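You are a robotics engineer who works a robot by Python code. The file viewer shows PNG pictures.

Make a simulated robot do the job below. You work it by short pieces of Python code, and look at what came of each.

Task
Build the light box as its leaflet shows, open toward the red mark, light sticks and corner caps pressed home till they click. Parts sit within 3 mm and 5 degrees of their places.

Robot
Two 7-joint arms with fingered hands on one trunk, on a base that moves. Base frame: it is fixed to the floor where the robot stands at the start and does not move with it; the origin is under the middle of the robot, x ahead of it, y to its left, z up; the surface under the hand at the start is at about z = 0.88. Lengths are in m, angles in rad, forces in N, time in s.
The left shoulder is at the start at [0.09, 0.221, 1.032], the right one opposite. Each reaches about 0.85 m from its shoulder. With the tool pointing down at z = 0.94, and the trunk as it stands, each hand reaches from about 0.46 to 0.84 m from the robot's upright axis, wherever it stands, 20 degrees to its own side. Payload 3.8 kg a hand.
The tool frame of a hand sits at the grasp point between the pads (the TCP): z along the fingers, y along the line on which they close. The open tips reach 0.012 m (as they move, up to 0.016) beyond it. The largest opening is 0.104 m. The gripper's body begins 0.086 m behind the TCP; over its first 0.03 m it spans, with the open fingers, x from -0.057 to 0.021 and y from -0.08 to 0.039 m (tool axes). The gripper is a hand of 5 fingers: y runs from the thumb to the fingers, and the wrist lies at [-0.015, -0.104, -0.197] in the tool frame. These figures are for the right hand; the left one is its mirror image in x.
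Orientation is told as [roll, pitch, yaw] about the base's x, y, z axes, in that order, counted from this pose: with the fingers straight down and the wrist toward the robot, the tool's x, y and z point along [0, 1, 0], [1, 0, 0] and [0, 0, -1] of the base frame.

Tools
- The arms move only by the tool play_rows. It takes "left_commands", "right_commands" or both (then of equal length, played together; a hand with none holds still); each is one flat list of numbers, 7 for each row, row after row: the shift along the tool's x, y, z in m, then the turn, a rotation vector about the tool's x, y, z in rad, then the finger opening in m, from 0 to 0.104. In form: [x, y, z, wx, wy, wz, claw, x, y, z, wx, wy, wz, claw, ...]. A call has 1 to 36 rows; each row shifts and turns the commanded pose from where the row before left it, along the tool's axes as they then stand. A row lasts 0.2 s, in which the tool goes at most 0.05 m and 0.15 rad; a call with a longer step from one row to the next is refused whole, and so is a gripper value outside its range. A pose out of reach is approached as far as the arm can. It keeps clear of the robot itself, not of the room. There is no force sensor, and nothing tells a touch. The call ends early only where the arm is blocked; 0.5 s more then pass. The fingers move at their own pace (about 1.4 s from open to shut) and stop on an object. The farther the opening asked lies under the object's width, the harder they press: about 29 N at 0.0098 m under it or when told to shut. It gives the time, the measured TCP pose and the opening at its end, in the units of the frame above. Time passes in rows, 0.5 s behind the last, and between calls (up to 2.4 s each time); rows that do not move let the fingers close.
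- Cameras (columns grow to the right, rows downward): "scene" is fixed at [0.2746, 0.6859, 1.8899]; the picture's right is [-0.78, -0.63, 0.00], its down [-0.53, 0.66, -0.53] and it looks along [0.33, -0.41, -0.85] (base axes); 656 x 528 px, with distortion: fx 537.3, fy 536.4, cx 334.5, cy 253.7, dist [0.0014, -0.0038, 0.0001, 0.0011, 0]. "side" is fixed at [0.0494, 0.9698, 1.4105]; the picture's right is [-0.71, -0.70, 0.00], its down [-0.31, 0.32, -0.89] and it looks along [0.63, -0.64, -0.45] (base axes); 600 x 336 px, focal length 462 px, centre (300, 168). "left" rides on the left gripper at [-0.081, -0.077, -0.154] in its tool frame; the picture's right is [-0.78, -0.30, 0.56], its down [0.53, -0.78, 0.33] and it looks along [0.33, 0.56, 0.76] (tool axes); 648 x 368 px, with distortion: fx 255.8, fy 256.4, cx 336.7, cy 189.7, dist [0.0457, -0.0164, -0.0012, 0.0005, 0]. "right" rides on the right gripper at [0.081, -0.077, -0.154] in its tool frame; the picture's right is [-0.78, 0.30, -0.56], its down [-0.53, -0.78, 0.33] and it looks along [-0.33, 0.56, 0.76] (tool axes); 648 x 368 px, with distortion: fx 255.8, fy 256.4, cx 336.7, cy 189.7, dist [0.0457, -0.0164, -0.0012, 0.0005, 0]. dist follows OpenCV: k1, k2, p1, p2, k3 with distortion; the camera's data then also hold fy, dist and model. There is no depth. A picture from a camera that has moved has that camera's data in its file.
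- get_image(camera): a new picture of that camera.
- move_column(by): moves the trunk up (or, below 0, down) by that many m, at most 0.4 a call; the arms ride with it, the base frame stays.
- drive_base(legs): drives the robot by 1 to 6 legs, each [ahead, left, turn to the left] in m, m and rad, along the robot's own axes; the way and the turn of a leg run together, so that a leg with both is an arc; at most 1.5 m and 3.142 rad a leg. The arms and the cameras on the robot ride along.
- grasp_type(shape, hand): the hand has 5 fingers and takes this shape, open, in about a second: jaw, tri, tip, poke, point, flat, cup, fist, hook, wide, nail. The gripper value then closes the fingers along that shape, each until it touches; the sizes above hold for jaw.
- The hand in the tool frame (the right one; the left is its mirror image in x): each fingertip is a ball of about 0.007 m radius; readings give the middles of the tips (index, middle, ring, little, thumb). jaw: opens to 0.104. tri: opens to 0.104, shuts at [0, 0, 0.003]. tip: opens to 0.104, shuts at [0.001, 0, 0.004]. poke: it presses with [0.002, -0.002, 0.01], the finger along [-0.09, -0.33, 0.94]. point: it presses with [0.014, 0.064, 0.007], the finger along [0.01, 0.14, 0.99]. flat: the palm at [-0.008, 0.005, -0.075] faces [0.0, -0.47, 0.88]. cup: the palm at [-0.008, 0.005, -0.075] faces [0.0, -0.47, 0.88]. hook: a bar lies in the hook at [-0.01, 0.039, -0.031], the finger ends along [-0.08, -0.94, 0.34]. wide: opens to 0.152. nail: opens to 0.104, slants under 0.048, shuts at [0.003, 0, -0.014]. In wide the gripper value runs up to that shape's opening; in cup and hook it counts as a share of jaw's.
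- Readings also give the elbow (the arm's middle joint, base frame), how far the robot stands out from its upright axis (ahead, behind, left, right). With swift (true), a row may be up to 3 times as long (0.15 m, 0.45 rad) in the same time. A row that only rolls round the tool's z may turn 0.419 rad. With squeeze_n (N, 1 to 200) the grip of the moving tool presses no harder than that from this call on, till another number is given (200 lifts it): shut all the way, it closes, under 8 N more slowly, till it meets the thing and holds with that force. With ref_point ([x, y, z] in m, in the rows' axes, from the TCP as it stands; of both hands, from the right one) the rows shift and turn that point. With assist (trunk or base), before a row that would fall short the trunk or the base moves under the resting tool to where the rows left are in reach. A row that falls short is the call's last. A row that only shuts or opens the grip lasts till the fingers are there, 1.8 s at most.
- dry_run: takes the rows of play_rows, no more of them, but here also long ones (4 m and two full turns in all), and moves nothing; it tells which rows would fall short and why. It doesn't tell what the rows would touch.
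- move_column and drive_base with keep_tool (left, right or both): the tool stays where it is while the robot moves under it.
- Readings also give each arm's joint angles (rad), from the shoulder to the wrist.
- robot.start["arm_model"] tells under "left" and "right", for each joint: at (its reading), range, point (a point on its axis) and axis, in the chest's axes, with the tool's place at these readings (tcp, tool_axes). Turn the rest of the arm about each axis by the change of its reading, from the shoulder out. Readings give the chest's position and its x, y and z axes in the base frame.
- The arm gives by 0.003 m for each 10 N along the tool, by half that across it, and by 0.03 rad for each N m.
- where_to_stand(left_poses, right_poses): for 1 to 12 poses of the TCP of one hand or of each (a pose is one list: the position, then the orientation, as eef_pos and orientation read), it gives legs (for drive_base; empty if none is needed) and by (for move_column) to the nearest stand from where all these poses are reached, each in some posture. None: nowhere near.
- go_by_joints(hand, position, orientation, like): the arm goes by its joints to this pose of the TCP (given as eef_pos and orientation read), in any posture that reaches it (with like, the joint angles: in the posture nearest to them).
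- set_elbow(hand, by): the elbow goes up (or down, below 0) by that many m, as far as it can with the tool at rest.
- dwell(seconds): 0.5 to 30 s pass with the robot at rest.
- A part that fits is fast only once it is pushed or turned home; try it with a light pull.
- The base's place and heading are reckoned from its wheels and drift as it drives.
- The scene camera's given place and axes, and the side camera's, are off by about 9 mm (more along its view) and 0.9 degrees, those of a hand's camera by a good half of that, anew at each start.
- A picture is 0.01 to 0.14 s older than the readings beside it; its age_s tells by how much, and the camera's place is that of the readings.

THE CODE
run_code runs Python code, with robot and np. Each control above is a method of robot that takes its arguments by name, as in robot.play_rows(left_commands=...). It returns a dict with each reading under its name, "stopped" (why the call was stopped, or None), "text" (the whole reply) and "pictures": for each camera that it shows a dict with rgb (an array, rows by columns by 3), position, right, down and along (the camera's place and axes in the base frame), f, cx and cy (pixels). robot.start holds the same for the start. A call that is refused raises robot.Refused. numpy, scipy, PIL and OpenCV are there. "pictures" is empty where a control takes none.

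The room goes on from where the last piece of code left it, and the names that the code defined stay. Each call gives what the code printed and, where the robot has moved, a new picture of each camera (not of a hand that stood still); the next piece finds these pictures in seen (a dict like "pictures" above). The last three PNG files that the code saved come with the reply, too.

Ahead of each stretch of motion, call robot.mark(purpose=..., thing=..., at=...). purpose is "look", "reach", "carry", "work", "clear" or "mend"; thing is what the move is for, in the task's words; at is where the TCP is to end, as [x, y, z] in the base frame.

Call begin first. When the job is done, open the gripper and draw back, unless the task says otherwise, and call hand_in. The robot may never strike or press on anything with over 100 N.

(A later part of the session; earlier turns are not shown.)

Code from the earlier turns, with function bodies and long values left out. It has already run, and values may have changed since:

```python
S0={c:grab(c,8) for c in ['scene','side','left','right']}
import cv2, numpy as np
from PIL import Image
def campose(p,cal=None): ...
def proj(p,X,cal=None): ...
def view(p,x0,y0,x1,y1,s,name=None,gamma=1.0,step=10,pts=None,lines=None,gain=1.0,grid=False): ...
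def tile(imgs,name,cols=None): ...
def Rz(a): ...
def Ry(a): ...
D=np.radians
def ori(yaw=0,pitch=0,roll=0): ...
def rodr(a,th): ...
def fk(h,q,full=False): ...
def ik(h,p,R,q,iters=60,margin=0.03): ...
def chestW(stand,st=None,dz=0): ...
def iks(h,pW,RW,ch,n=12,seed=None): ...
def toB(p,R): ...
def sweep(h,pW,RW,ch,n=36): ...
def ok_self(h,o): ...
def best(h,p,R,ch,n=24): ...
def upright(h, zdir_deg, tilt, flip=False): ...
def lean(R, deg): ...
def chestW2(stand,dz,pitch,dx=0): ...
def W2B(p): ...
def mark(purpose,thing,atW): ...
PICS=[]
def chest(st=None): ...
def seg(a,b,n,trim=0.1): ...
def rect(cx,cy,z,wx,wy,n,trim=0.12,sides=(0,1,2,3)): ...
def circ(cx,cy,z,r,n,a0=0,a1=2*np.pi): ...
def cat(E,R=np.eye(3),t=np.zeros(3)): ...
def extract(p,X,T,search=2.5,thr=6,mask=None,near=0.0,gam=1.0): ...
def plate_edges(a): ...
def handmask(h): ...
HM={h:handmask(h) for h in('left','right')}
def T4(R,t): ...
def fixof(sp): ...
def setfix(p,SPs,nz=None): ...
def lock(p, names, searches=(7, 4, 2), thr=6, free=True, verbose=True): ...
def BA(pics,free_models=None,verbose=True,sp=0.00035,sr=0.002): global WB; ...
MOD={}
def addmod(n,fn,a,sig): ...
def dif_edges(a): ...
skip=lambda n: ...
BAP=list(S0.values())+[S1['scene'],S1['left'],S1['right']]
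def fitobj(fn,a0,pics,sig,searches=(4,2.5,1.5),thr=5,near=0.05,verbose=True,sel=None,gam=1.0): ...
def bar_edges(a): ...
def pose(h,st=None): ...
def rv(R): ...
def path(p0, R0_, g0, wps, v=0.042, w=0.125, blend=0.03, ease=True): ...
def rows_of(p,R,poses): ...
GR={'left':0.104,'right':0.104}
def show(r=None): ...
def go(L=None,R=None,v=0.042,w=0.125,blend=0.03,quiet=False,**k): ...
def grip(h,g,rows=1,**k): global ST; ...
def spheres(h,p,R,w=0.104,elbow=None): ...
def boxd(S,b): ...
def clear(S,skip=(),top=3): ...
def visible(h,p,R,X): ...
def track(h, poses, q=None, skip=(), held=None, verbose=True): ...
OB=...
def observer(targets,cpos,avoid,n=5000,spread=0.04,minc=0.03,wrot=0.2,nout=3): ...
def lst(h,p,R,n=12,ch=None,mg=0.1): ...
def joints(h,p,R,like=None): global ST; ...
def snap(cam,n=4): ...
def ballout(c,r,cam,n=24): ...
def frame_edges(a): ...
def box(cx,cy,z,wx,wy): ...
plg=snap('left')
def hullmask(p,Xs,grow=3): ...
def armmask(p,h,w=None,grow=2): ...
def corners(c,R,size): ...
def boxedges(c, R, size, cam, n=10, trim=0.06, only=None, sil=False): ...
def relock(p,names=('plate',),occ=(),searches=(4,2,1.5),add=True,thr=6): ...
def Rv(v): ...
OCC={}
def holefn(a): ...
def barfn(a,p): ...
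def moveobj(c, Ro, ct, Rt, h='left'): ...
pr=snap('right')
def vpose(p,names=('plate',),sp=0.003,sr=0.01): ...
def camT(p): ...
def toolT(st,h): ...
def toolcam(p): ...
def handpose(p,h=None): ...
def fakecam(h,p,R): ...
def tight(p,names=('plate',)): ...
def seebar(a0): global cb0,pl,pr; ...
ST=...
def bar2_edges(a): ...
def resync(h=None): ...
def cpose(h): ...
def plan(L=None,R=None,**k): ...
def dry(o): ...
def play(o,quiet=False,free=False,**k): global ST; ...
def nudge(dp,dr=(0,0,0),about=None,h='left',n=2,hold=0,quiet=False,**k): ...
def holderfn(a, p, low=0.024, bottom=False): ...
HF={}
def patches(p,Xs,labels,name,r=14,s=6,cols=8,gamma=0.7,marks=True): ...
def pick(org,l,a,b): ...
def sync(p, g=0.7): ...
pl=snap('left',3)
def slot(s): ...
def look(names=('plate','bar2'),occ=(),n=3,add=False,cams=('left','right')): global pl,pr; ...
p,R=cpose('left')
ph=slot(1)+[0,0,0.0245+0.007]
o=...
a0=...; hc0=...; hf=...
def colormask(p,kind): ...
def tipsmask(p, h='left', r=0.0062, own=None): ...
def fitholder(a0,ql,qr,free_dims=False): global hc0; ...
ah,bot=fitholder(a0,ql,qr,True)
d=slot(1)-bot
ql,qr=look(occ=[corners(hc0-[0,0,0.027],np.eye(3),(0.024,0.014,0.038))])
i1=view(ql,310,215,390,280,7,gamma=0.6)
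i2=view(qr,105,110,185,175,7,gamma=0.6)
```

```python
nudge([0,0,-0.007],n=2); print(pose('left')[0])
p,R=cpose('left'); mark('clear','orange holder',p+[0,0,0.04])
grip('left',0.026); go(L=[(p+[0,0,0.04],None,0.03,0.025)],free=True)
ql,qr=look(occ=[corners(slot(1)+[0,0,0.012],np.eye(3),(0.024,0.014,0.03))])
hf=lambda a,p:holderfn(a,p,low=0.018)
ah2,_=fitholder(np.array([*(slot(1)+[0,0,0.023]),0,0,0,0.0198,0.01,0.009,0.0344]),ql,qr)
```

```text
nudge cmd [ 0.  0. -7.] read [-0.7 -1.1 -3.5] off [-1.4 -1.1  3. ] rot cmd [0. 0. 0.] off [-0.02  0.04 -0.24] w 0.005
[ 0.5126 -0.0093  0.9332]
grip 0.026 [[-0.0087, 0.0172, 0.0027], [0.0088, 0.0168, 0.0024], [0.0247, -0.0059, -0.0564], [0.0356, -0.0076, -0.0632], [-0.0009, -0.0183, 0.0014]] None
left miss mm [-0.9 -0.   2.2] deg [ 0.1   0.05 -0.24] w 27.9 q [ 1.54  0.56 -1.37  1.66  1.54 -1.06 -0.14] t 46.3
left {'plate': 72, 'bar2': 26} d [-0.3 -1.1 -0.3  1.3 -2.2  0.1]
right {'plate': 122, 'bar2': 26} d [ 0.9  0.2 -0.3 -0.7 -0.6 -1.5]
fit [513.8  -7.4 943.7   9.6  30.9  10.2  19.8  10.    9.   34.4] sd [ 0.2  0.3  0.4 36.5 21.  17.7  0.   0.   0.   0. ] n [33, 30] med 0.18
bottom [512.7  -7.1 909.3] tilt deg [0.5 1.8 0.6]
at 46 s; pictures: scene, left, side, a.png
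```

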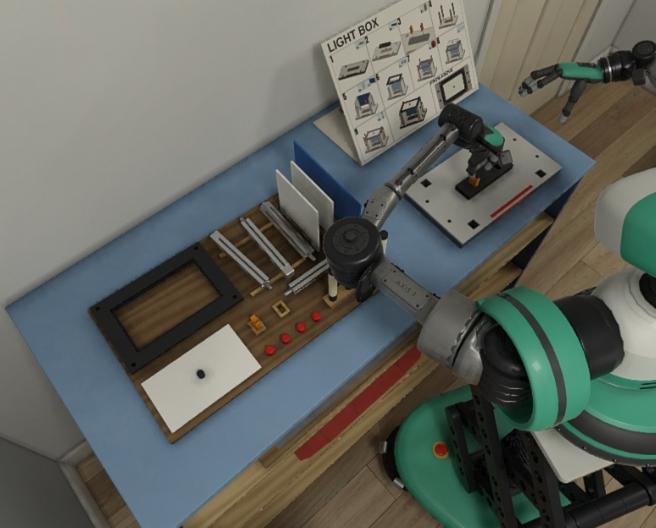

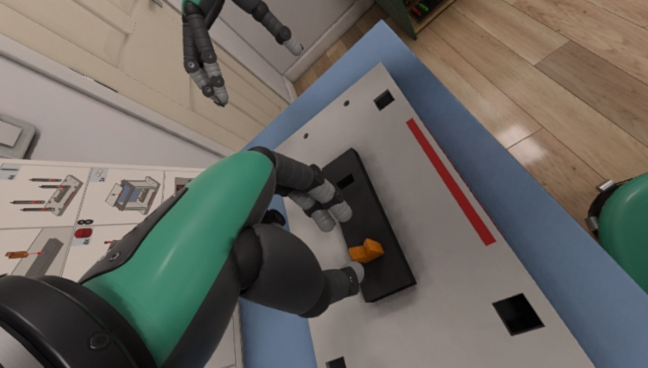

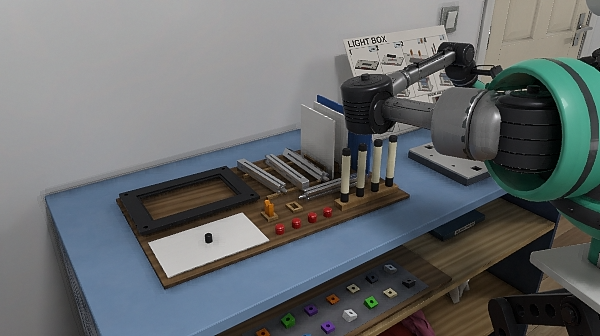

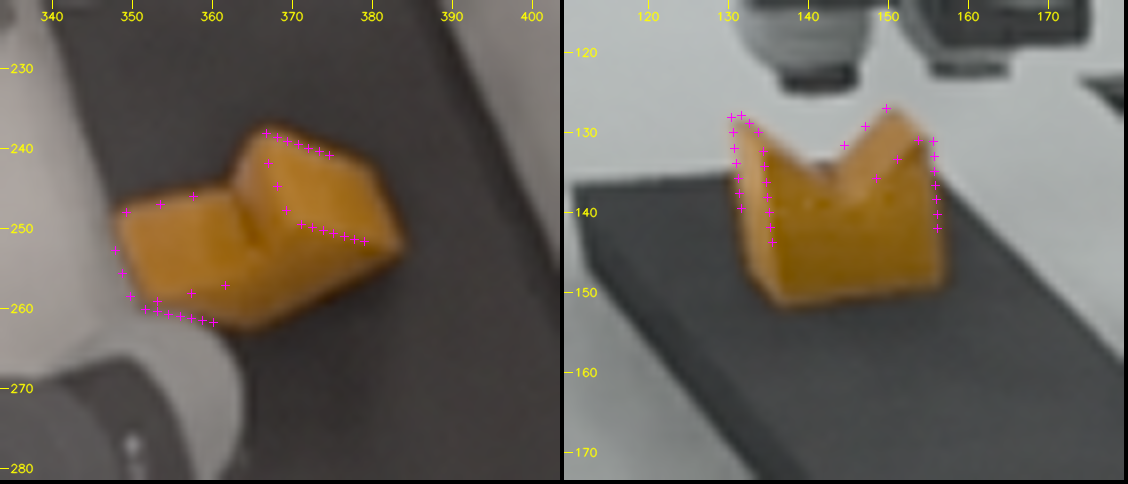

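```python
OB['h1']=(0.504,0.524,-0.013,-0.003,0.91,0.944); OCC['h1']=corners(slot(1)+[0,0,0.012],np.eye(3),(0.021,0.011,0.027))
pg=np.array([0.5465,0.5774,0.9138]); ph=pg+[0,0,0.028]
o=plan(L=[((0.514,0.0,1.03),None),((0.53,0.15,1.10),None),((0.545,0.48,1.10),None),(ph+[0,-0.01,0.05],ori(-90),0.026),(ph,ori(-90.5),0.026,0.025)])
track('left',o['left'])
if dry(o):
    mark('reach','orange holder',pg); play(o,free=True); pl=snap('left'); pl['eo']={}
    q=dict(pl); q['mask']=~colormask(pl,'orange')|hullmask(pl,[tipsmask(pl)[2]],1); hc0=HF['L'][:3].copy(); hf=lambda a,p:holderfn(a,p,low=0.022)
    a=fitobj(hf,[*HF['L'][:2],0.9238,0,0,-0.01,0.0198,0.01,0.009,0.0344],[q],[.003,.003,.0003,.005,.005,.02]+[1e-5]*4,searches=(3,2,1.2),thr=4,near=0.1,sel=True)
    print('rel',np.round((a[:3]-handpose(pl)[0])*1000,1)); view(pl,320,215,410,285,7,'a.png',gamma=0.7,pts=hf(a,pl)[0])
```

```text
left n 20 bad [] margin 0.37 end q [ 1.38  1.75 -1.39  1.44  2.3  -1.46 -1.63] elbow [0.24 0.66 1.18] clear [(39, 'h1', 15, 0), (43, 'tray', 10, 19), (50, 'blue', 20, 9), (55, 'tray', 10, 18)]
dry 20 rows: every row is in reach
left miss mm [-0.9 -0.4  0.2] deg [-0.11  0.17 -0.01] w 25.3 q [ 1.39  1.76 -1.41  1.44  2.3  -1.46 -1.63] t 50.8
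fit [546.2 577.2 923.8  -0.2  -0.6 -14.3  19.8  10.    9.   34.4] sd [ 0.4  0.3  0.4  7.3  7.5 15.7  0.   0.   0.   0. ] n [32] med 0.12
rel [  1.3  -1.9 -18.3]
at 51 s; pictures: scene, left, side, a.png
```

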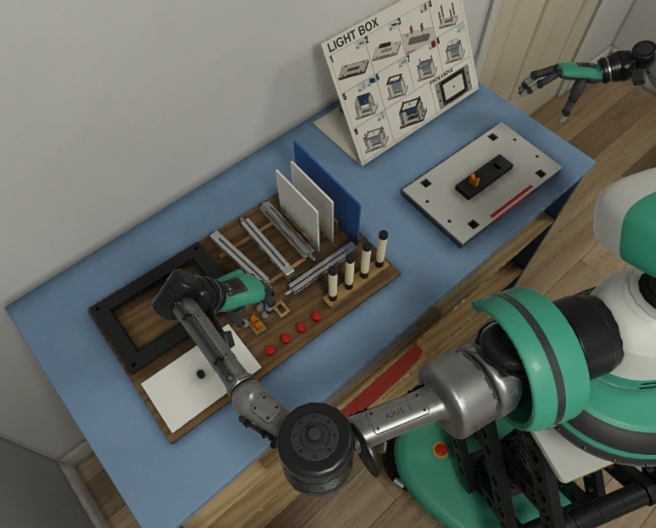

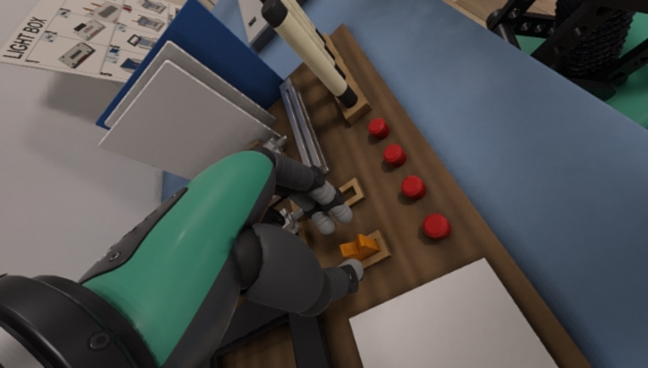

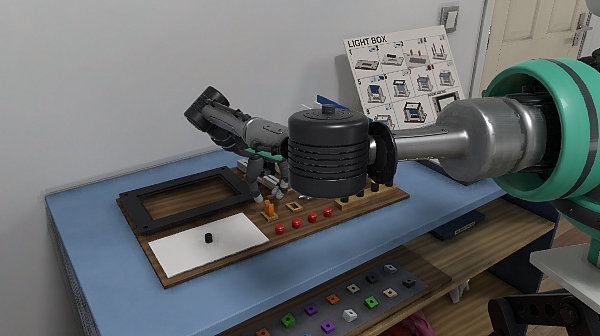

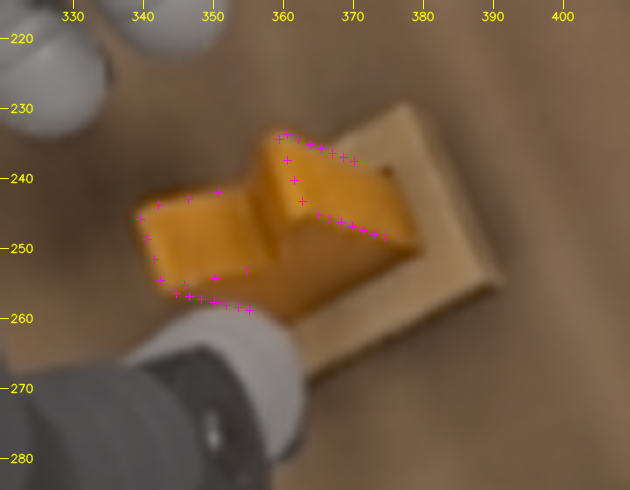

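```python
p,R=cpose('left'); pg=p+[0.0012,-0.0020,-0.0283]
go(L=[(pg+[0,0,0.018],None,0.026),(pg,None,0.026,0.015)])
grip('left',0.0,squeeze_n=12)
if 0.003<ST['left_grip_width']<0.009:
    p,R=cpose('left'); ph=slot(-1)+[0,0,0.0245+0.006]
    o=plan(L=[(p+[0,0,0.022],None,None,0.012),(p+[0,0.0,0.06],None),((0.545,0.48,1.10),None),((0.53,0.15,1.10),ori(-90)),(ph+[0,0.01,0.06],None),(ph,ori(-89),None,0.02)])
    track('left',o['left'],held=[(0,0,0.015,0.012)],skip=('tray',))
    if dry(o):
        mark('carry','orange holder',ph); play(o,free=True)
        hc0=ph+[0,0,0.0095]; ql,qr=look(occ=[corners(hc0-[0,0,0.017],np.eye(3),(0.024,0.014,0.038))],add=True)
        hf=lambda a,p:holderfn(a,p,bottom=True); t0=handpose(ql)[0]+[0,0.0005,0.0095]
        ah,bot=fitholder(np.array([*t0,0,0,0,0.0198,0.01,0.009,0.0344]),ql,qr); print(slot(-1))
```

```text
left miss mm [ 0.5 -1.1  0.5] deg [-0.08  0.13 -0.  ] w 25.3 q [ 1.36  1.74 -1.46  1.43  2.31 -1.4  -1.68] t 51.5
grip 0.0054 [[-0.0078, 0.0096, 0.0046], [0.0093, 0.0103, 0.0035], [0.0253, -0.0065, -0.062], [0.0353, -0.0078, -0.0673], [-0.0003, -0.0099, 0.0025]] None
left n 25 bad [] margin 0.35 end q [ 1.53  0.29 -1.41  1.38  1.5  -1.02 -0.17] elbow [0.45 0.34 1.12] clear [(3, 'bar', 0, 24, 'held'), (11, 'table', 0, 0, 'held'), (13, 'bar', 0, 23, 'held'), (20, 'bar', 10, 24)]
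dry 25 rows: every row is in reach
left miss mm [ 0.5  0.3 -2. ] deg [ 0.11  0.12 -0.07] w 5.5 q [ 1.54  0.29 -1.42  1.38  1.51 -1.01 -0.17] t 58.8
left {'plate': 47, 'bar2': 1} d [-0.2 -1.9 -0.3  3.4  3.1 -0.3]
right {'plate': 115, 'bar2': 5} d [ 1.   0.3 -0.  -1.3  0.4 -1.7]
fit [512.3 -88.5 960.   55.2   7.1   1.4  19.8  10.    9.   34.4] sd [ 0.4  0.4  0.3 16.8 14.3 16.8  0.   0.   0.   0. ] n [27, 20] med 0.12
bottom [512.  -86.6 925.6] tilt deg [3.2 0.4 0.1]
[ 0.5137 -0.088   0.9186]
at 59 s; pictures: scene, left, side, a.png
```

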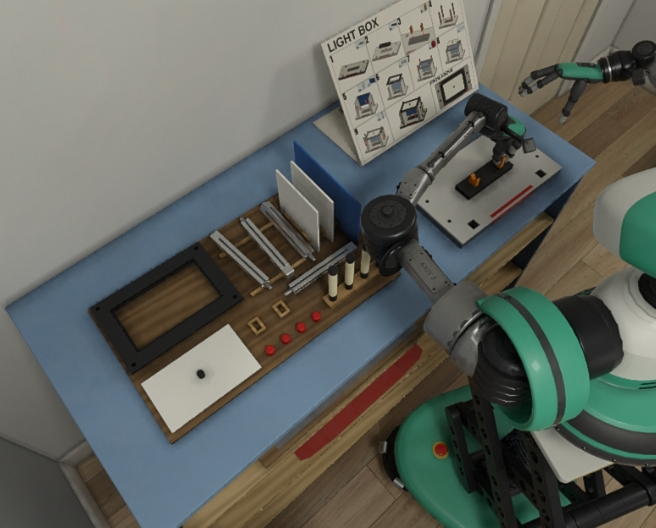

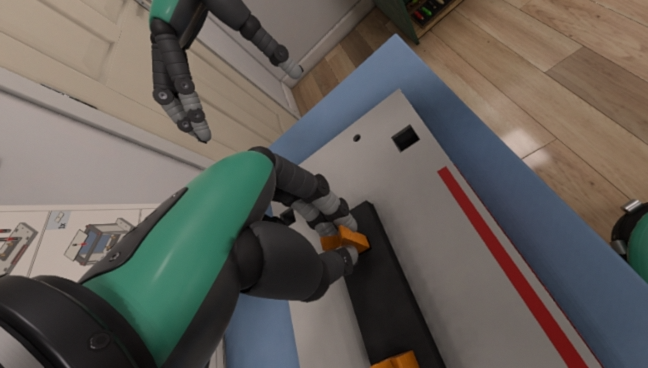

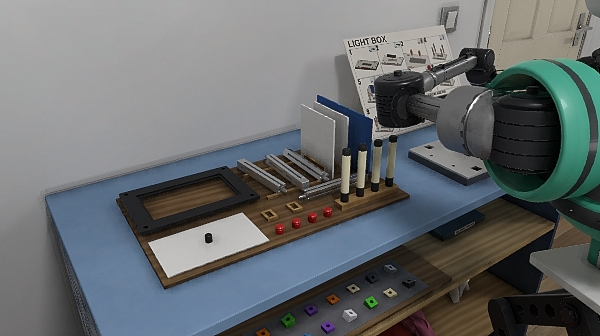

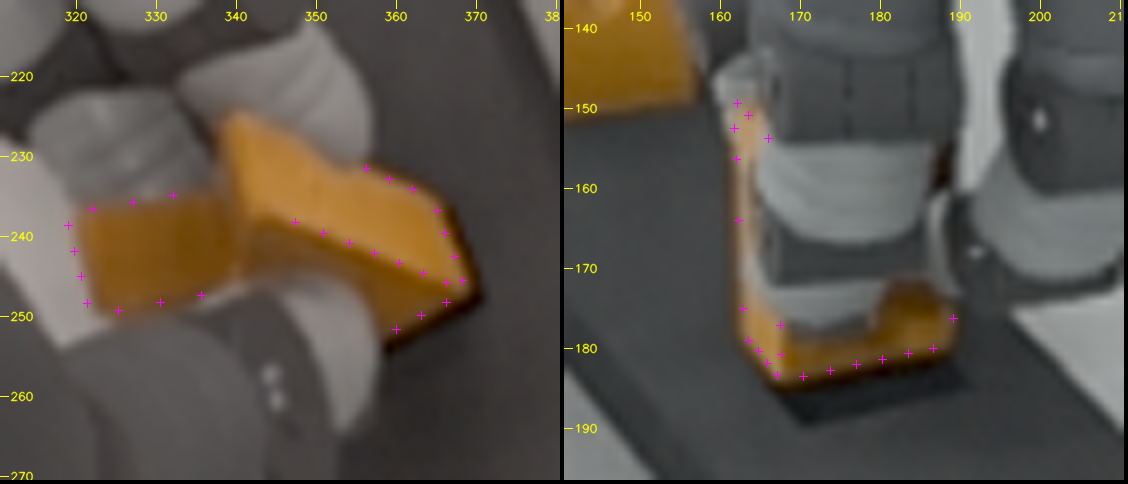

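```python
d=slot(-1)-bot; dr=np.array([-0.045,-0.005,0]); nudge([d[0],d[1],-0.0045],dr,about=bot,n=2)
b1=bot+[d[0],d[1],-0.0045]; t0=b1+Rv(dr)@(ah[:3]-bot)
ql,qr=look(occ=[corners(t0-[0,0,0.017],np.eye(3),(0.024,0.014,0.038))])
ah,bot=fitholder(np.array([*t0,*(ah[3:6]+dr),0.0198,0.01,0.009,0.0344]),ql,qr); d=slot(-1)-bot; print(d)
if np.hypot(d[0],d[1])<0.0012:
    nudge([d[0],d[1],-0.008],n=3); ql,qr=look(occ=[corners(t0-[0,0,0.027],np.eye(3),(0.024,0.014,0.038))]); print('hand',np.round(handpose(ql)[0]*1000,1))
    i1=view(ql,310,215,390,280,6,gamma=0.6); i2=view(qr,140,140,220,205,6,gamma=0.6); tile([i1,i2],'b.png')
```

```text
nudge cmd [ 1.6 -0.4 -4.5] read [ 1.5 -1.8 -2.6] off [ 0.3 -1.2  0.3] rot cmd [-2.58 -0.29  0.  ] off [-0.25 -0.02  0.18] w 0.0055
left {'plate': 49, 'bar2': 2} d [-0.7 -1.6  0.5  2.2  0.6 -0.3]
right {'plate': 114, 'bar2': 5} d [-0.4  0.3  0.1  0.1  0.8 -1.5]
fit [515.  -89.6 956.7   7.9  -0.4   8.1  19.8  10.    9.   34.4] sd [ 0.3  0.3  0.3 17.6 11.4 16.2  0.   0.   0.   0. ] n [27, 20] med 0.11
bottom [515.  -89.3 922.3] tilt deg [ 0.5 -0.   0.5]
[-0.0013  0.0013 -0.0037]
at 60 s; pictures: scene, left, side, a.png
```

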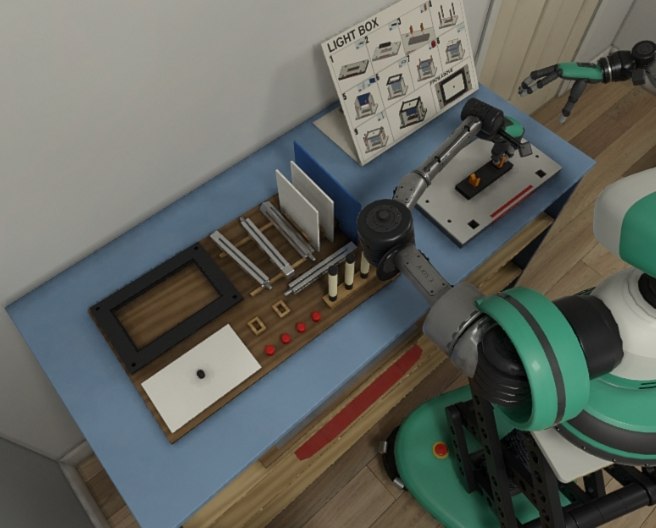

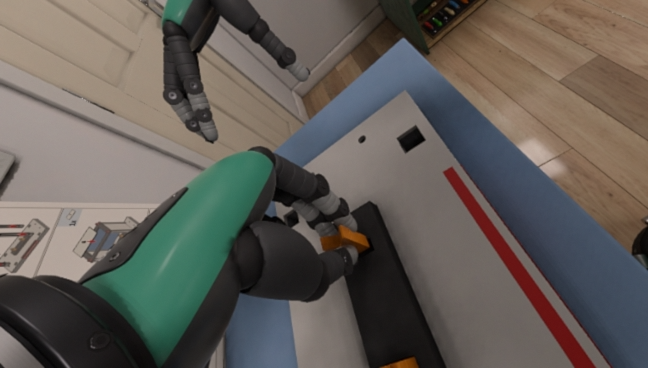

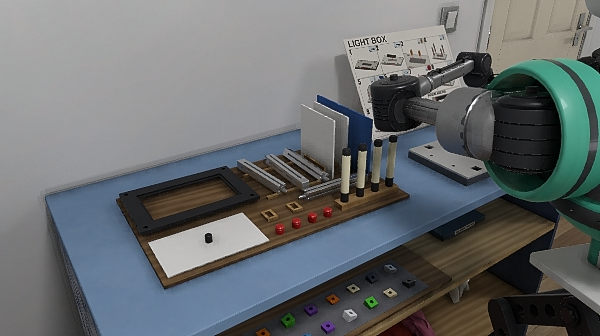

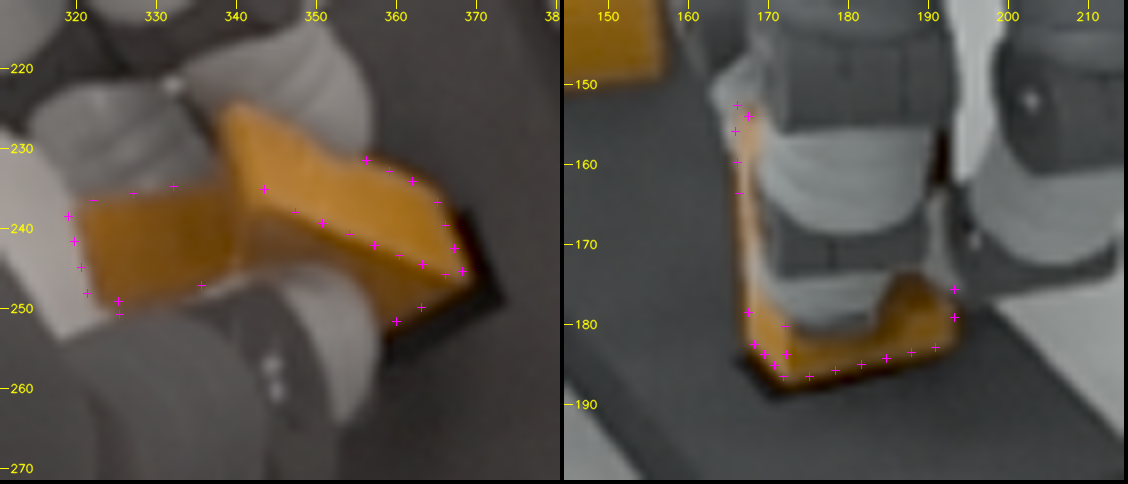

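```python
def steps(ds,h='left',quiet=False,**k):
    p0=pose(h)[0]; p,R=cpose(h); ps=[]
    for d in ds:
        p=p+np.array(d[:3]); ps.append((p,R,GR[h] if len(d)<4 else d[3]))
    r=play({h:ps},quiet=True,**k); p2,R2=pose(h)
    if not quiet: print('steps read',np.round((p2-p0)*1000,1),'off',np.round((p2-p)*1000,1),np.round(np.degrees(rv(R2@R.T)),2),'w',ST[h+'_grip_width'])
    return p2-p
off=steps([(d[0],d[1],-0.001),(0,0,-0.001),(0,0,-0.002),(0,0,-0.003),(0,0,-0.003)])
ql,qr=look(occ=[corners(t0-[0,0,0.027],np.eye(3),(0.024,0.014,0.038))]); print('hand',np.round(handpose(ql)[0]*1000,1))
i1=view(ql,310,215,390,280,6,gamma=0.6); i2=view(qr,140,140,220,205,6,gamma=0.6); tile([i1,i2],'b.png')
```

```text
steps read [-1.5  2.3 -9.3] off [ 0.2 -0.2  1. ] [0.03 0.1  0.18] w 0.0055
left {'plate': 46, 'bar2': 1} d [ 0.  -0.9 -0.2  3.3  0.5  0.1]
right {'plate': 106, 'bar2': 4} d [-0.5  0.3  0.   0.1  0.3 -1.5]
hand [514.2 -86.9 935. ]
at 61 s; pictures: scene, left, side, b.png
```

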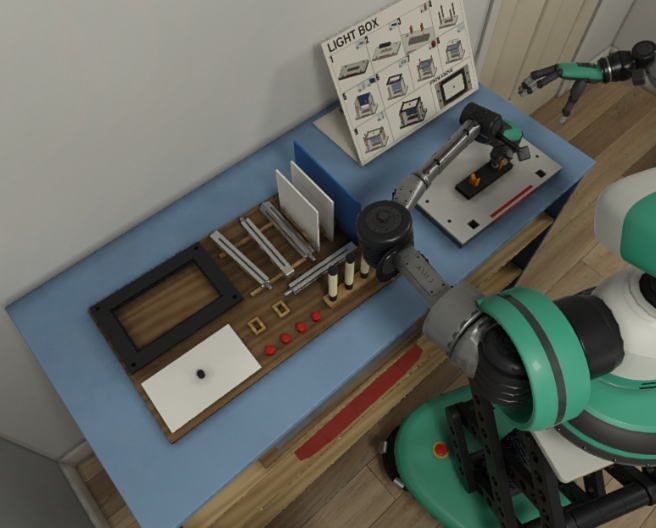

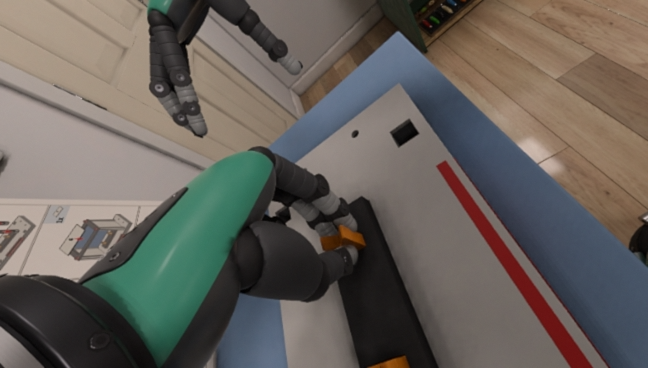

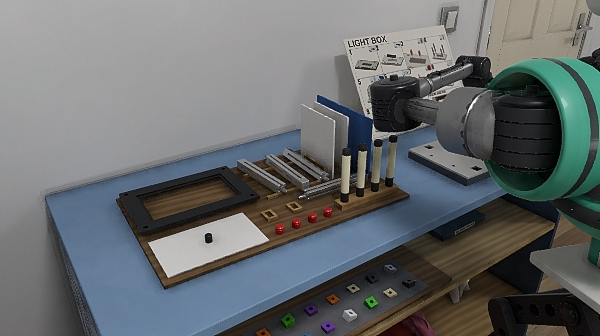

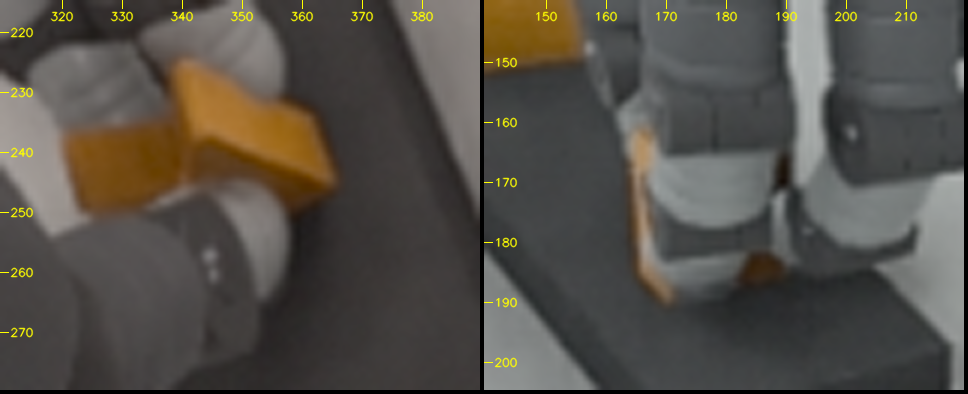

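```python
steps([(0,0,-0.002),(0,0,-0.002)])
p,R=cpose('left'); mark('clear','orange holder',p+[0,0,0.045])
grip('left',0.026); go(L=[(p+[0,0,0.045],None,0.036,0.025)],free=True)
ql,qr=look(occ=[corners(slot(-1)+[0,0,0.012],np.eye(3),(0.024,0.014,0.03))])
hf=lambda a,p:holderfn(a,p,low=0.018)
ah2,_=fitholder(np.array([*(slot(-1)+[0,0,0.025]),0,0,0,0.0198,0.01,0.009,0.0344]),ql,qr)
OB['h2']=(0.504,0.524,-0.093,-0.083,0.91,0.944); OCC['h2']=corners(slot(-1)+[0,0,0.012],np.eye(3),(0.021,0.011,0.027))
# posts: local z runs from the foot to the pin
def postR(yaw,roll=0): return Rz(D(yaw))@Ry(D(90))@Rz(D(roll))
PLEN=0.170
def postlines(c,R,L=None):
    L=L or PLEN; o=[]
    for z in(-L/2,L/2): o.append(box(0,0,z,0.02,0.02)@R.T+c)
    for i in(-1,1):
        for j in(-1,1): o.append(np.array([(i*.01,j*.01,-L/2),(i*.01,j*.01,L/2)])@R.T+c)
    o.append(np.array([(0,0,L/2),(0,0,L/2+0.02)])@R.T+c); return o
PO={1:[np.array([0.696,0.519,0.9035]),postR(186)],2:[np.array([0.681,0.456,0.9035]),postR(0)],3:[np.array([0.693,0.398,0.907]),postR(180,45)],4:[np.array([0.566,0.392,0.898]),postR(90)]}
ln=sum([postlines(*PO[k]) for k in PO],[])
i1=view(S0['scene'],200,190,370,305,6,lines=ln,gamma=0.8); view(S0['side'],230,140,375,210,8,'c.png',lines=ln,gamma=0.8); Image.fromarray(i1).save('b.png')
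```

```text
steps read [-0.  -0.7 -3.6] off [ 0.1 -0.9  1.4] [ 0.03 -0.01  0.18] w 0.0055
grip 0.0292 [[-0.0086, 0.0202, 0.0047], [0.0092, 0.0202, 0.0046], [0.0254, -0.0067, -0.0583], [0.0365, -0.0071, -0.063], [-0.0007, -0.0241, 0.0028]] None
left miss mm [-1.1 -0.7  1.6] deg [ 0.09 -0.01  0.18] w 35.6 q [ 1.56  0.32 -1.39  1.42  1.52 -1.01 -0.15] t 64.1
left {'plate': 53, 'bar2': 1} d [-0.5 -1.1  0.1  0.6 -1.2 -0.9]
right {'plate': 115, 'bar2': 5} d [-0.5  0.3  0.1  0.3  0.5 -1.5]
fit [513.8 -87.2 943.5  -0.3  29.8 -10.   19.8  10.    9.   34.4] sd [ 0.2  0.3  0.5 30.  23.4 15.8  0.   0.   0.   0. ] n [34, 30] med 0.16
bottom [512.8 -87.3 909.1] tilt deg [-0.   1.7 -0.6]
at 64 s; pictures: scene, left, side, a.png, c.png, b.png
```

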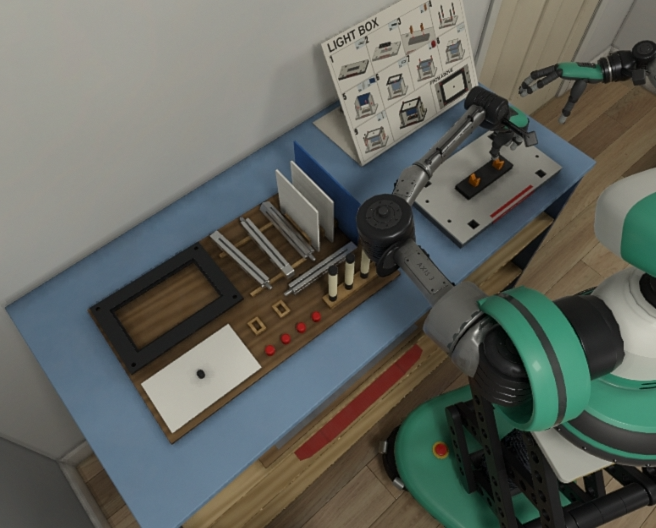

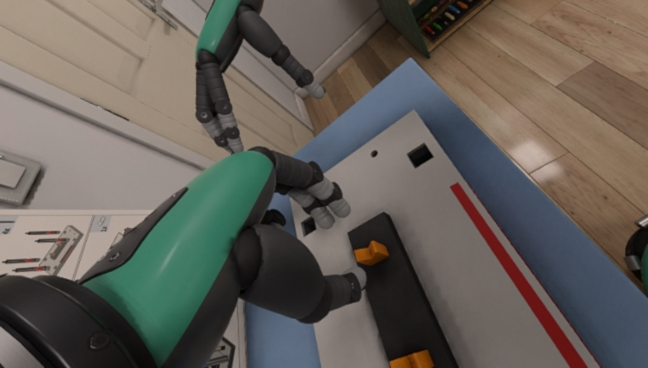

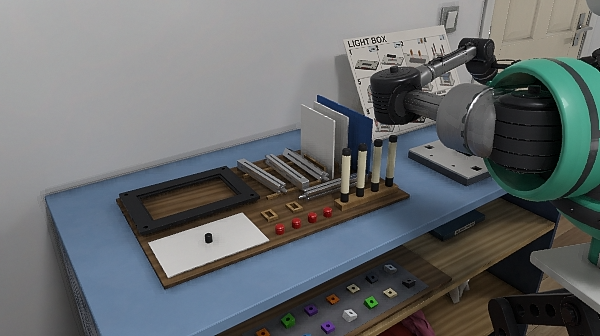

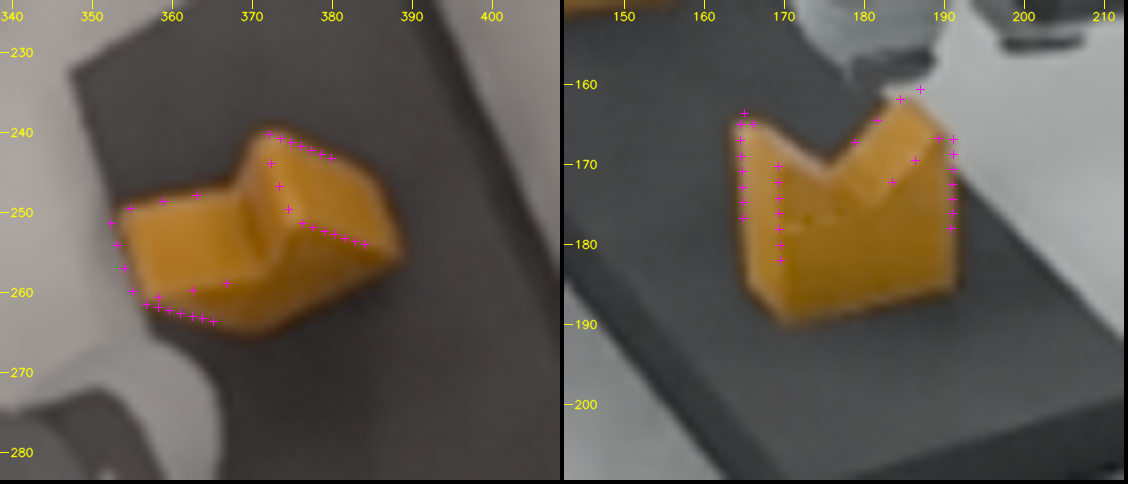

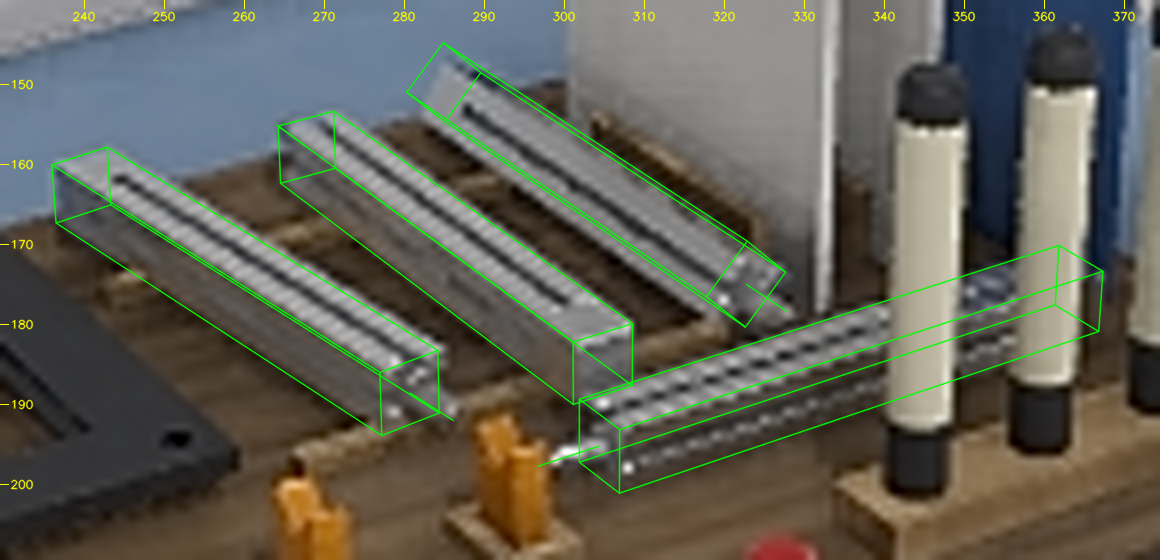

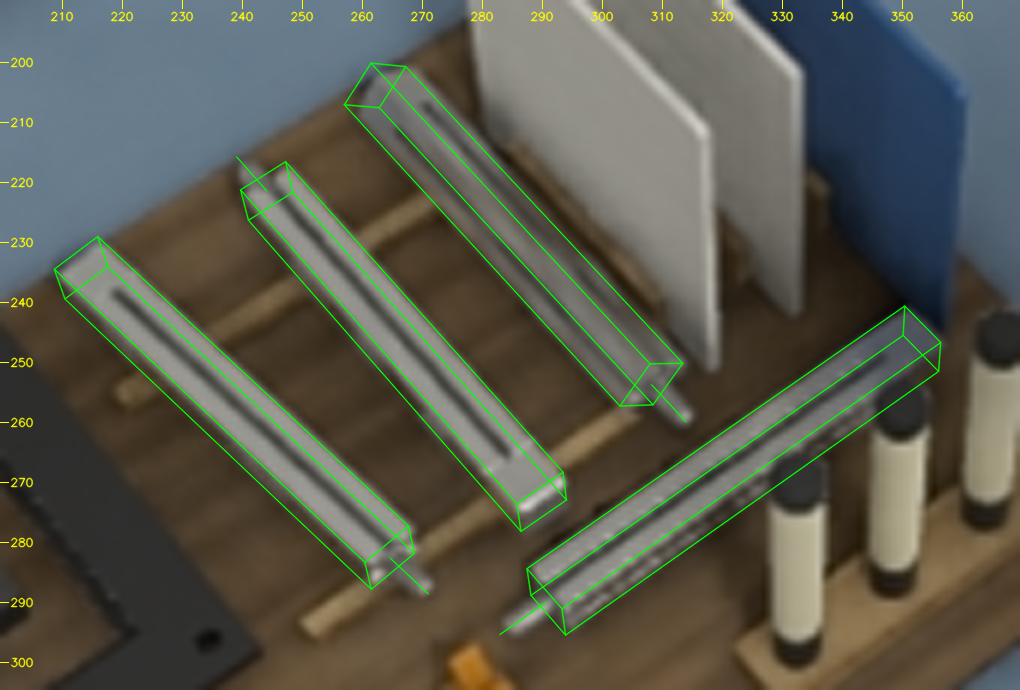

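```python
def postfn_factory(c0,R0_,ends=True,nl=14,sil=False,zr=None):
    def fn(a,p):
        R=Rv(a[3:6])@R0_; w,L=a[6],a[7]; cam=(campose(p)[1]-c0)@R0_
        E=boxedges(np.zeros(3),np.eye(3),(w,w,L),cam,n=(4,4,nl),trim=0.08,only=None if ends else (2,),sil=sil)
        X,T=cat(E)
        if zr is not None:
            X0,_=cat(boxedges(np.zeros(3),np.eye(3),(0.02,0.02,PLEN),cam,n=(4,4,nl),trim=0.08,only=None if ends else (2,),sil=sil)); m=(X0[:,2]>=zr[0])&(X0[:,2]<=zr[1]); X,T=X[m],T[m]
        return X@R.T+a[:3],T@R.T
    return fn
plbar=[p for p in PICS if p['cam']=='left' and p['st']['time_s']==14.6][0]; plbar2=plg
PO[3][0]=np.array([0.692,0.397,0.904]); PO[4][0]=np.array([0.567,0.391,0.898])
for k in PO:
    c,R=PO[k]; pics=[S0['scene'],S0['side'],S0['left']]+([plbar] if k==1 else [])
    a=fitobj(postfn_factory(c,R,sil=True),[*c,0,0,0,0.02,PLEN],pics,[.003,.003,.003,.1 if k==3 else .02,.02,.02,.0003,.002],searches=(2,1.5,1.2),thr=4,near=0.15,sel=True)
    PO[k]=[a[:3],Rv(a[3:6])@R]; print(k,'axis',np.round(PO[k][1][:,2],3))
i1=view(S0['right'],55,10,135,70,8,gamma=0.6,lines=postlines(*PO[3])); i2=view(S0['right'],55,10,135,70,8,gamma=0.6)
tile([i1,i2],'a.png')
```

```text
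fit [694.5 519.6 905.7  -8.2   3.1   4.3  19.9 169. ] sd [ 0.4  0.1  0.3 21.1  7.2  3.4  0.2  0.9] n [35, 43, 39, 22] med 0.09
1 axis [-0.994 -0.109  0.004]
fit [677.2 457.6 906.    4.5   0.8  -5.9  19.9 168.9] sd [ 0.6  0.2  0.4 24.4  7.4  4.7  0.3  1.4] n [35, 42, 42] med 0.09
2 axis [ 1.    -0.006 -0.001]
fit [693.6 395.  901.5  88.4  -1.3  -2.1  21.3 163.7] sd [ 0.9  0.4  0.7 29.8 12.   8.2  0.4  2. ] n [43, 42, 17] med 0.15
3 axis [-1.     0.002 -0.001]
fit [564.9 391.3 901.2  17.6 140.1  13.2  17.4 168.1] sd [ 0.7  0.6  0.9 16.2 73.  15.3  0.4  1.5] n [40, 38, 26] med 0.26
4 axis [-0.012  1.     0.018]
at 64 s; pictures: a.png
```

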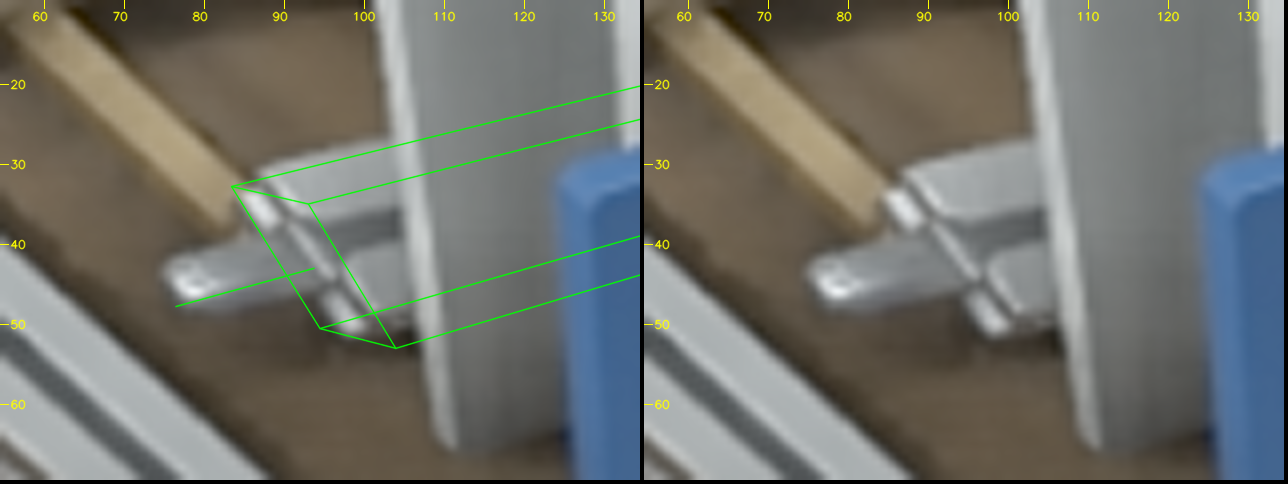

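```python
PLEN=0.1695
def hole(n):
    a=MOD['plate'][1]; return np.array([a[0]+(1 if n[0]=='F' else -1)*a[6],a[1]+(1 if n[1]=='L' else -1)*a[7],a[3]])
def options(h,p,R,w=0.03,skip=(),n=36,neg=True):
    out=[]
    for a in sweep(h,p,R,chest(),n):
        if ok_self(h,a) and a[2]>0.12 and (a[0][5]<0 or not neg):
            out.append((clear(spheres(h,p,R,w,a[1]),skip,1)[0],a))
    return out
for nm,zd,flip,tilts in(('FL',-90,False,(25,35,45)),('NR',-90,False,(25,35)),('FR',0,True,(0,10)),('NL',-90,True,(25,35))):
    for tl in tilts:
        p=hole(nm)+[0,0,0.11]; print(nm,zd,flip,tl)
        for c,a in options('left',p,upright('left',zd,tl,flip),n=18,neg=False): print('   ',np.round(a[0],1),np.round(a[1],2),'mg %.2f'%a[2],c)
```

```text
FL -90 False 25
    [ 0.3  0.2 -0.1  2.1 -2.6  1.1 -2. ] [0.27 0.41 0.9 ] mg 0.30 (11, 'st4', 31)
    [ 0.3  0.2 -0.1  2.1  0.6 -1.1  1.1] [0.27 0.41 0.9 ] mg 0.40 (11, 'st4', 31)
    [ 0.6  0.8 -0.6  2.1 -2.5  0.7 -1.4] [0.34 0.53 0.99] mg 0.32 (14, 'st4', 3)
    [ 0.6  0.8 -0.6  2.1  0.6 -0.7  1.7] [0.34 0.53 0.99] mg 0.40 (14, 'st4', 3)
    [ 1.   1.1 -1.1  2.1 -2.7  0.6 -1. ] [0.37 0.56 1.07] mg 0.19 (14, 'st4', 3)
    [ 1.   1.1 -1.1  2.1  0.5 -0.6  2.1] [0.37 0.56 1.07] mg 0.40 (14, 'st4', 3)
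    [ 1.7  1.1 -1.8  2.1  0.2 -0.5  2.7] [0.39 0.56 1.16] mg 0.34 (14, 'st4', 3)
FL -90 False 35
    [ 0.4  0.3 -0.2  2.1 -2.6  1.3 -2. ] [0.29 0.4  0.91] mg 0.21 (25, 'table', 37)
    [ 0.4  0.3 -0.2  2.1  0.5 -1.3  1.1] [0.29 0.4  0.91] mg 0.40 (25, 'table', 37)
    [ 0.7  0.8 -0.7  2.1 -2.5  0.9 -1.5] [0.36 0.52 1.01] mg 0.36 (35, 'st2', 33)
    [ 0.7  0.8 -0.7  2.1  0.6 -0.9  1.7] [0.36 0.52 1.01] mg 0.40 (35, 'st2', 33)
    [ 1.2  1.  -1.2  2.1 -2.5  0.8 -1.2] [0.38 0.55 1.09] mg 0.36 (48, 'st4', 3)
    [ 1.2  1.  -1.2  2.1  0.6 -0.8  2. ] [0.38 0.55 1.09] mg 0.40 (48, 'st4', 3)
    [ 1.8  1.1 -1.9  2.1 -2.6  0.6 -0.8] [0.4  0.55 1.18] mg 0.26 (48, 'st4', 3)
    [ 1.8  1.1 -1.9  2.1  0.5 -0.6  2.4] [0.4  0.55 1.18] mg 0.40 (48, 'st4', 3)
    [-0.8  2.3  0.7  2.1  0.3 -0.5  2.9] [0.4  0.52 1.26] mg 0.13 (48, 'st4', 3)
    [ 2.3  0.9 -2.4  2.1  0.3 -0.5  2.9] [0.4  0.52 1.26] mg 0.13 (48, 'st4', 3)
FL -90 False 45
    [ 0.5 -0.1 -0.1  2.1  0.2 -1.5  0.8] [0.28 0.32 0.91] mg 0.35 (38, 'table', 37)
    [ 0.9  0.8 -0.8  2.1 -2.5  1.1 -1.5] [0.38 0.51 1.03] mg 0.40 (43, 'st2', 34)
    [ 0.9  0.8 -0.8  2.1  0.7 -1.1  1.6] [0.38 0.51 1.03] mg 0.42 (43, 'st2', 34)
    [ 1.3  1.  -1.2  2.1 -2.4  0.9 -1.3] [0.4  0.53 1.11] mg 0.42 (75, 'st2', 34)
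    [ 1.3  1.  -1.2  2.1  0.8 -0.9  1.9] [0.4  0.53 1.11] mg 0.42 (75, 'st2', 34)
    [ 1.9  1.  -1.9  2.1 -2.4  0.7 -1. ] [0.41 0.53 1.2 ] mg 0.42 (83, 'plate', 20)
    [ 1.9  1.  -1.9  2.1  0.8 -0.7  2.1] [0.41 0.53 1.2 ] mg 0.42 (83, 'plate', 20)
    [-0.8  2.3  0.8  2.1 -2.5  0.6 -0.6] [0.4  0.5  1.28] mg 0.24 (83, 'plate', 20)
    [-0.8  2.3  0.8  2.1  0.7 -0.6  2.5] [0.4  0.5  1.28] mg 0.24 (83, 'plate', 20)
    [ 2.4  0.8 -2.4  2.1 -2.5  0.6 -0.6] [0.4  0.5  1.28] mg 0.19 (83, 'plate', 20)
    [ 2.4  0.8 -2.4  2.1  0.7 -0.6  2.5] [0.4  0.5  1.28] mg 0.19 (83, 'plate', 20)
NR -90 False 25
    [ 0.6 -0.  -0.9  1.9 -0.2 -1.1  1.8] [0.28 0.3  0.91] mg 0.37 (36, 'table', 37)
    [ 1.1  0.2 -1.3  1.9  0.  -1.2  2.4] [0.41 0.33 1.01] mg 0.59 (16, 'st3', 37)
    [ 1.4  0.3 -1.6  1.9  0.1 -1.1  2.7] [0.44 0.33 1.09] mg 0.32 (14, 'st3', 37)
    [ 2.3 -0.  -2.3  1.9  0.3 -0.9 -2.7] [0.39 0.26 1.31] mg 0.30 (50, 'h2', 23)
    [ 2.5 -0.2 -2.4  1.9  0.3 -0.9 -2.4] [0.33 0.22 1.35] mg 0.16 (50, 'h2', 23)
NR -90 False 35
    [ 0.7 -0.1 -0.9  1.9 -0.1 -1.3  1.7] [0.3  0.27 0.93] mg 0.31 (30, 'table', 37)
    [ 1.2  0.2 -1.3  1.9  0.2 -1.3  2.2] [0.41 0.32 1.03] mg 0.59 (10, 'st4', 37)
    [ 1.5  0.2 -1.5  1.9  0.3 -1.2  2.5] [0.44 0.32 1.11] mg 0.50 (30, 'st3', 37)
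    [ 1.8  0.2 -1.8  1.9 -2.7  1.1 -0.4] [0.44 0.31 1.19] mg 0.17 (60, 'h2', 23)
    [ 1.8  0.2 -1.8  1.9  0.5 -1.1  2.8] [0.44 0.31 1.19] mg 0.23 (60, 'h2', 23)
    [ 2.1  0.1 -2.   1.9 -2.6  1.  -0.1] [0.42 0.29 1.26] mg 0.27 (60, 'h2', 23)
    [ 2.3 -0.  -2.2  1.9 -2.5  0.9  0.2] [0.38 0.26 1.32] mg 0.32 (60, 'h2', 23)
    [ 2.5 -0.2 -2.4  1.9 -2.5  0.7  0.5] [0.32 0.23 1.36] mg 0.16 (60, 'h2', 23)
    [ 2.5 -0.2 -2.4  1.9  0.6 -0.7 -2.7] [0.32 0.23 1.36] mg 0.16 (60, 'h2', 23)
FR 0 True 0
    [ 0.7 -0.2 -0.9  1.4  2.3  0.7  2.6] [0.3  0.24 0.94] mg 0.20 (1, 'plate', 4)
    [ 0.7 -0.2 -0.9  1.4 -0.8 -0.7 -0.6] [0.3  0.24 0.94] mg 0.20 (1, 'plate', 4)
    [ 1.1  0.  -1.3  1.4 -0.5 -1.  -0.1] [0.39 0.27 1.02] mg 0.42 (1, 'plate', 4)
    [ 1.4  0.  -1.6  1.4 -0.4 -1.1  0.1] [0.41 0.27 1.07] mg 0.44 (1, 'plate', 4)
    [ 1.6 -0.  -1.9  1.4 -0.2 -1.1  0.3] [0.42 0.25 1.13] mg 0.40 (1, 'plate', 4)
    [ 1.8 -0.1 -2.1  1.4 -0.  -1.2  0.6] [0.41 0.23 1.19] mg 0.30 (1, 'plate', 4)
    [ 2.  -0.2 -2.3  1.4  0.2 -1.1  0.8] [0.38 0.2  1.23] mg 0.16 (1, 'plate', 4)
FR 0 True 10
    [ 1.  -0.1 -1.1  1.4  2.7  1.   2.8] [0.36 0.26 0.99] mg 0.13 (29, 'plate', 4)
    [ 1.  -0.1 -1.1  1.4 -0.4 -1.  -0.4] [0.36 0.26 0.99] mg 0.34 (29, 'plate', 4)
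    [ 1.2  0.  -1.3  1.4 -0.3 -1.  -0.1] [0.4  0.27 1.04] mg 0.43 (25, 'st4', 37)
    [ 1.5  0.1 -1.6  1.4 -0.1 -1.1  0.1] [0.42 0.27 1.1 ] mg 0.45 (29, 'plate', 4)
    [ 1.7  0.  -1.9  1.4  0.  -1.1  0.4] [0.43 0.26 1.16] mg 0.41 (29, 'plate', 4)
    [ 1.9 -0.1 -2.1  1.4  0.2 -1.1  0.6] [0.41 0.23 1.21] mg 0.32 (29, 'plate', 4)
    [ 2.1 -0.2 -2.3  1.4  0.4 -1.   0.8] [0.38 0.21 1.26] mg 0.17 (29, 'plate', 4)
NL -90 True 25
    [ 0.8  0.7 -0.6  1.9 -1.1  1.4  0.8] [0.37 0.49 0.99] mg 0.59 (4, 'st3', 33)
    [ 0.8  0.7 -0.6  1.9  2.1 -1.4 -2.4] [0.37 0.49 0.99] mg 0.59 (4, 'st3', 33)
    [ 1.1  0.9 -1.   1.9 -0.8  1.2  0.6] [0.39 0.53 1.06] mg 0.62 (18, 'st4', 4)
    [ 1.1  0.9 -1.   1.9  2.4 -1.2 -2.5] [0.39 0.53 1.06] mg 0.48 (18, 'st4', 4)
    [ 1.6  1.  -1.6  1.9 -0.5  1.   0.4] [0.4  0.54 1.14] mg 0.62 (18, 'st4', 4)
    [ 1.6  1.  -1.6  1.9  2.7 -1.  -2.8] [0.4  0.54 1.14] mg 0.18 (18, 'st4', 4)
    [ 2.1  0.9 -2.2  1.9 -0.1  1.   0.1] [0.41 0.52 1.22] mg 0.40 (18, 'st4', 4)
    [-0.8  2.4  0.6  1.9  0.3  1.  -0.2] [0.4  0.48 1.29] mg 0.13 (18, 'st4', 4)
NL -90 True 35
    [ 0.9  0.7 -0.6  1.9 -1.1  1.5  1. ] [0.39 0.48 1.01] mg 0.53 (16, 'st2', 34)
    [ 0.9  0.7 -0.6  1.9  2.  -1.5 -2.2] [0.39 0.48 1.01] mg 0.53 (16, 'st2', 34)
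    [ 1.2  0.9 -1.1  1.9 -0.8  1.3  0.8] [0.41 0.51 1.08] mg 0.64 (21, 'st4', 4)
    [ 1.2  0.9 -1.1  1.9  2.3 -1.3 -2.3] [0.41 0.51 1.08] mg 0.57 (21, 'st4', 4)
    [ 1.7  1.  -1.6  1.9 -0.5  1.1  0.6] [0.41 0.52 1.16] mg 0.64 (21, 'st4', 4)
    [ 1.7  1.  -1.6  1.9  2.6 -1.1 -2.5] [0.41 0.52 1.16] mg 0.26 (21, 'st4', 4)
    [-1.   2.3  1.   1.9 -0.2  1.   0.3] [0.41 0.51 1.24] mg 0.14 (21, 'st4', 4)
    [ 2.1  0.9 -2.2  1.9 -0.2  1.   0.3] [0.41 0.51 1.24] mg 0.39 (21, 'st4', 4)
at 64 s; pictures: none, as the robot has not moved
```

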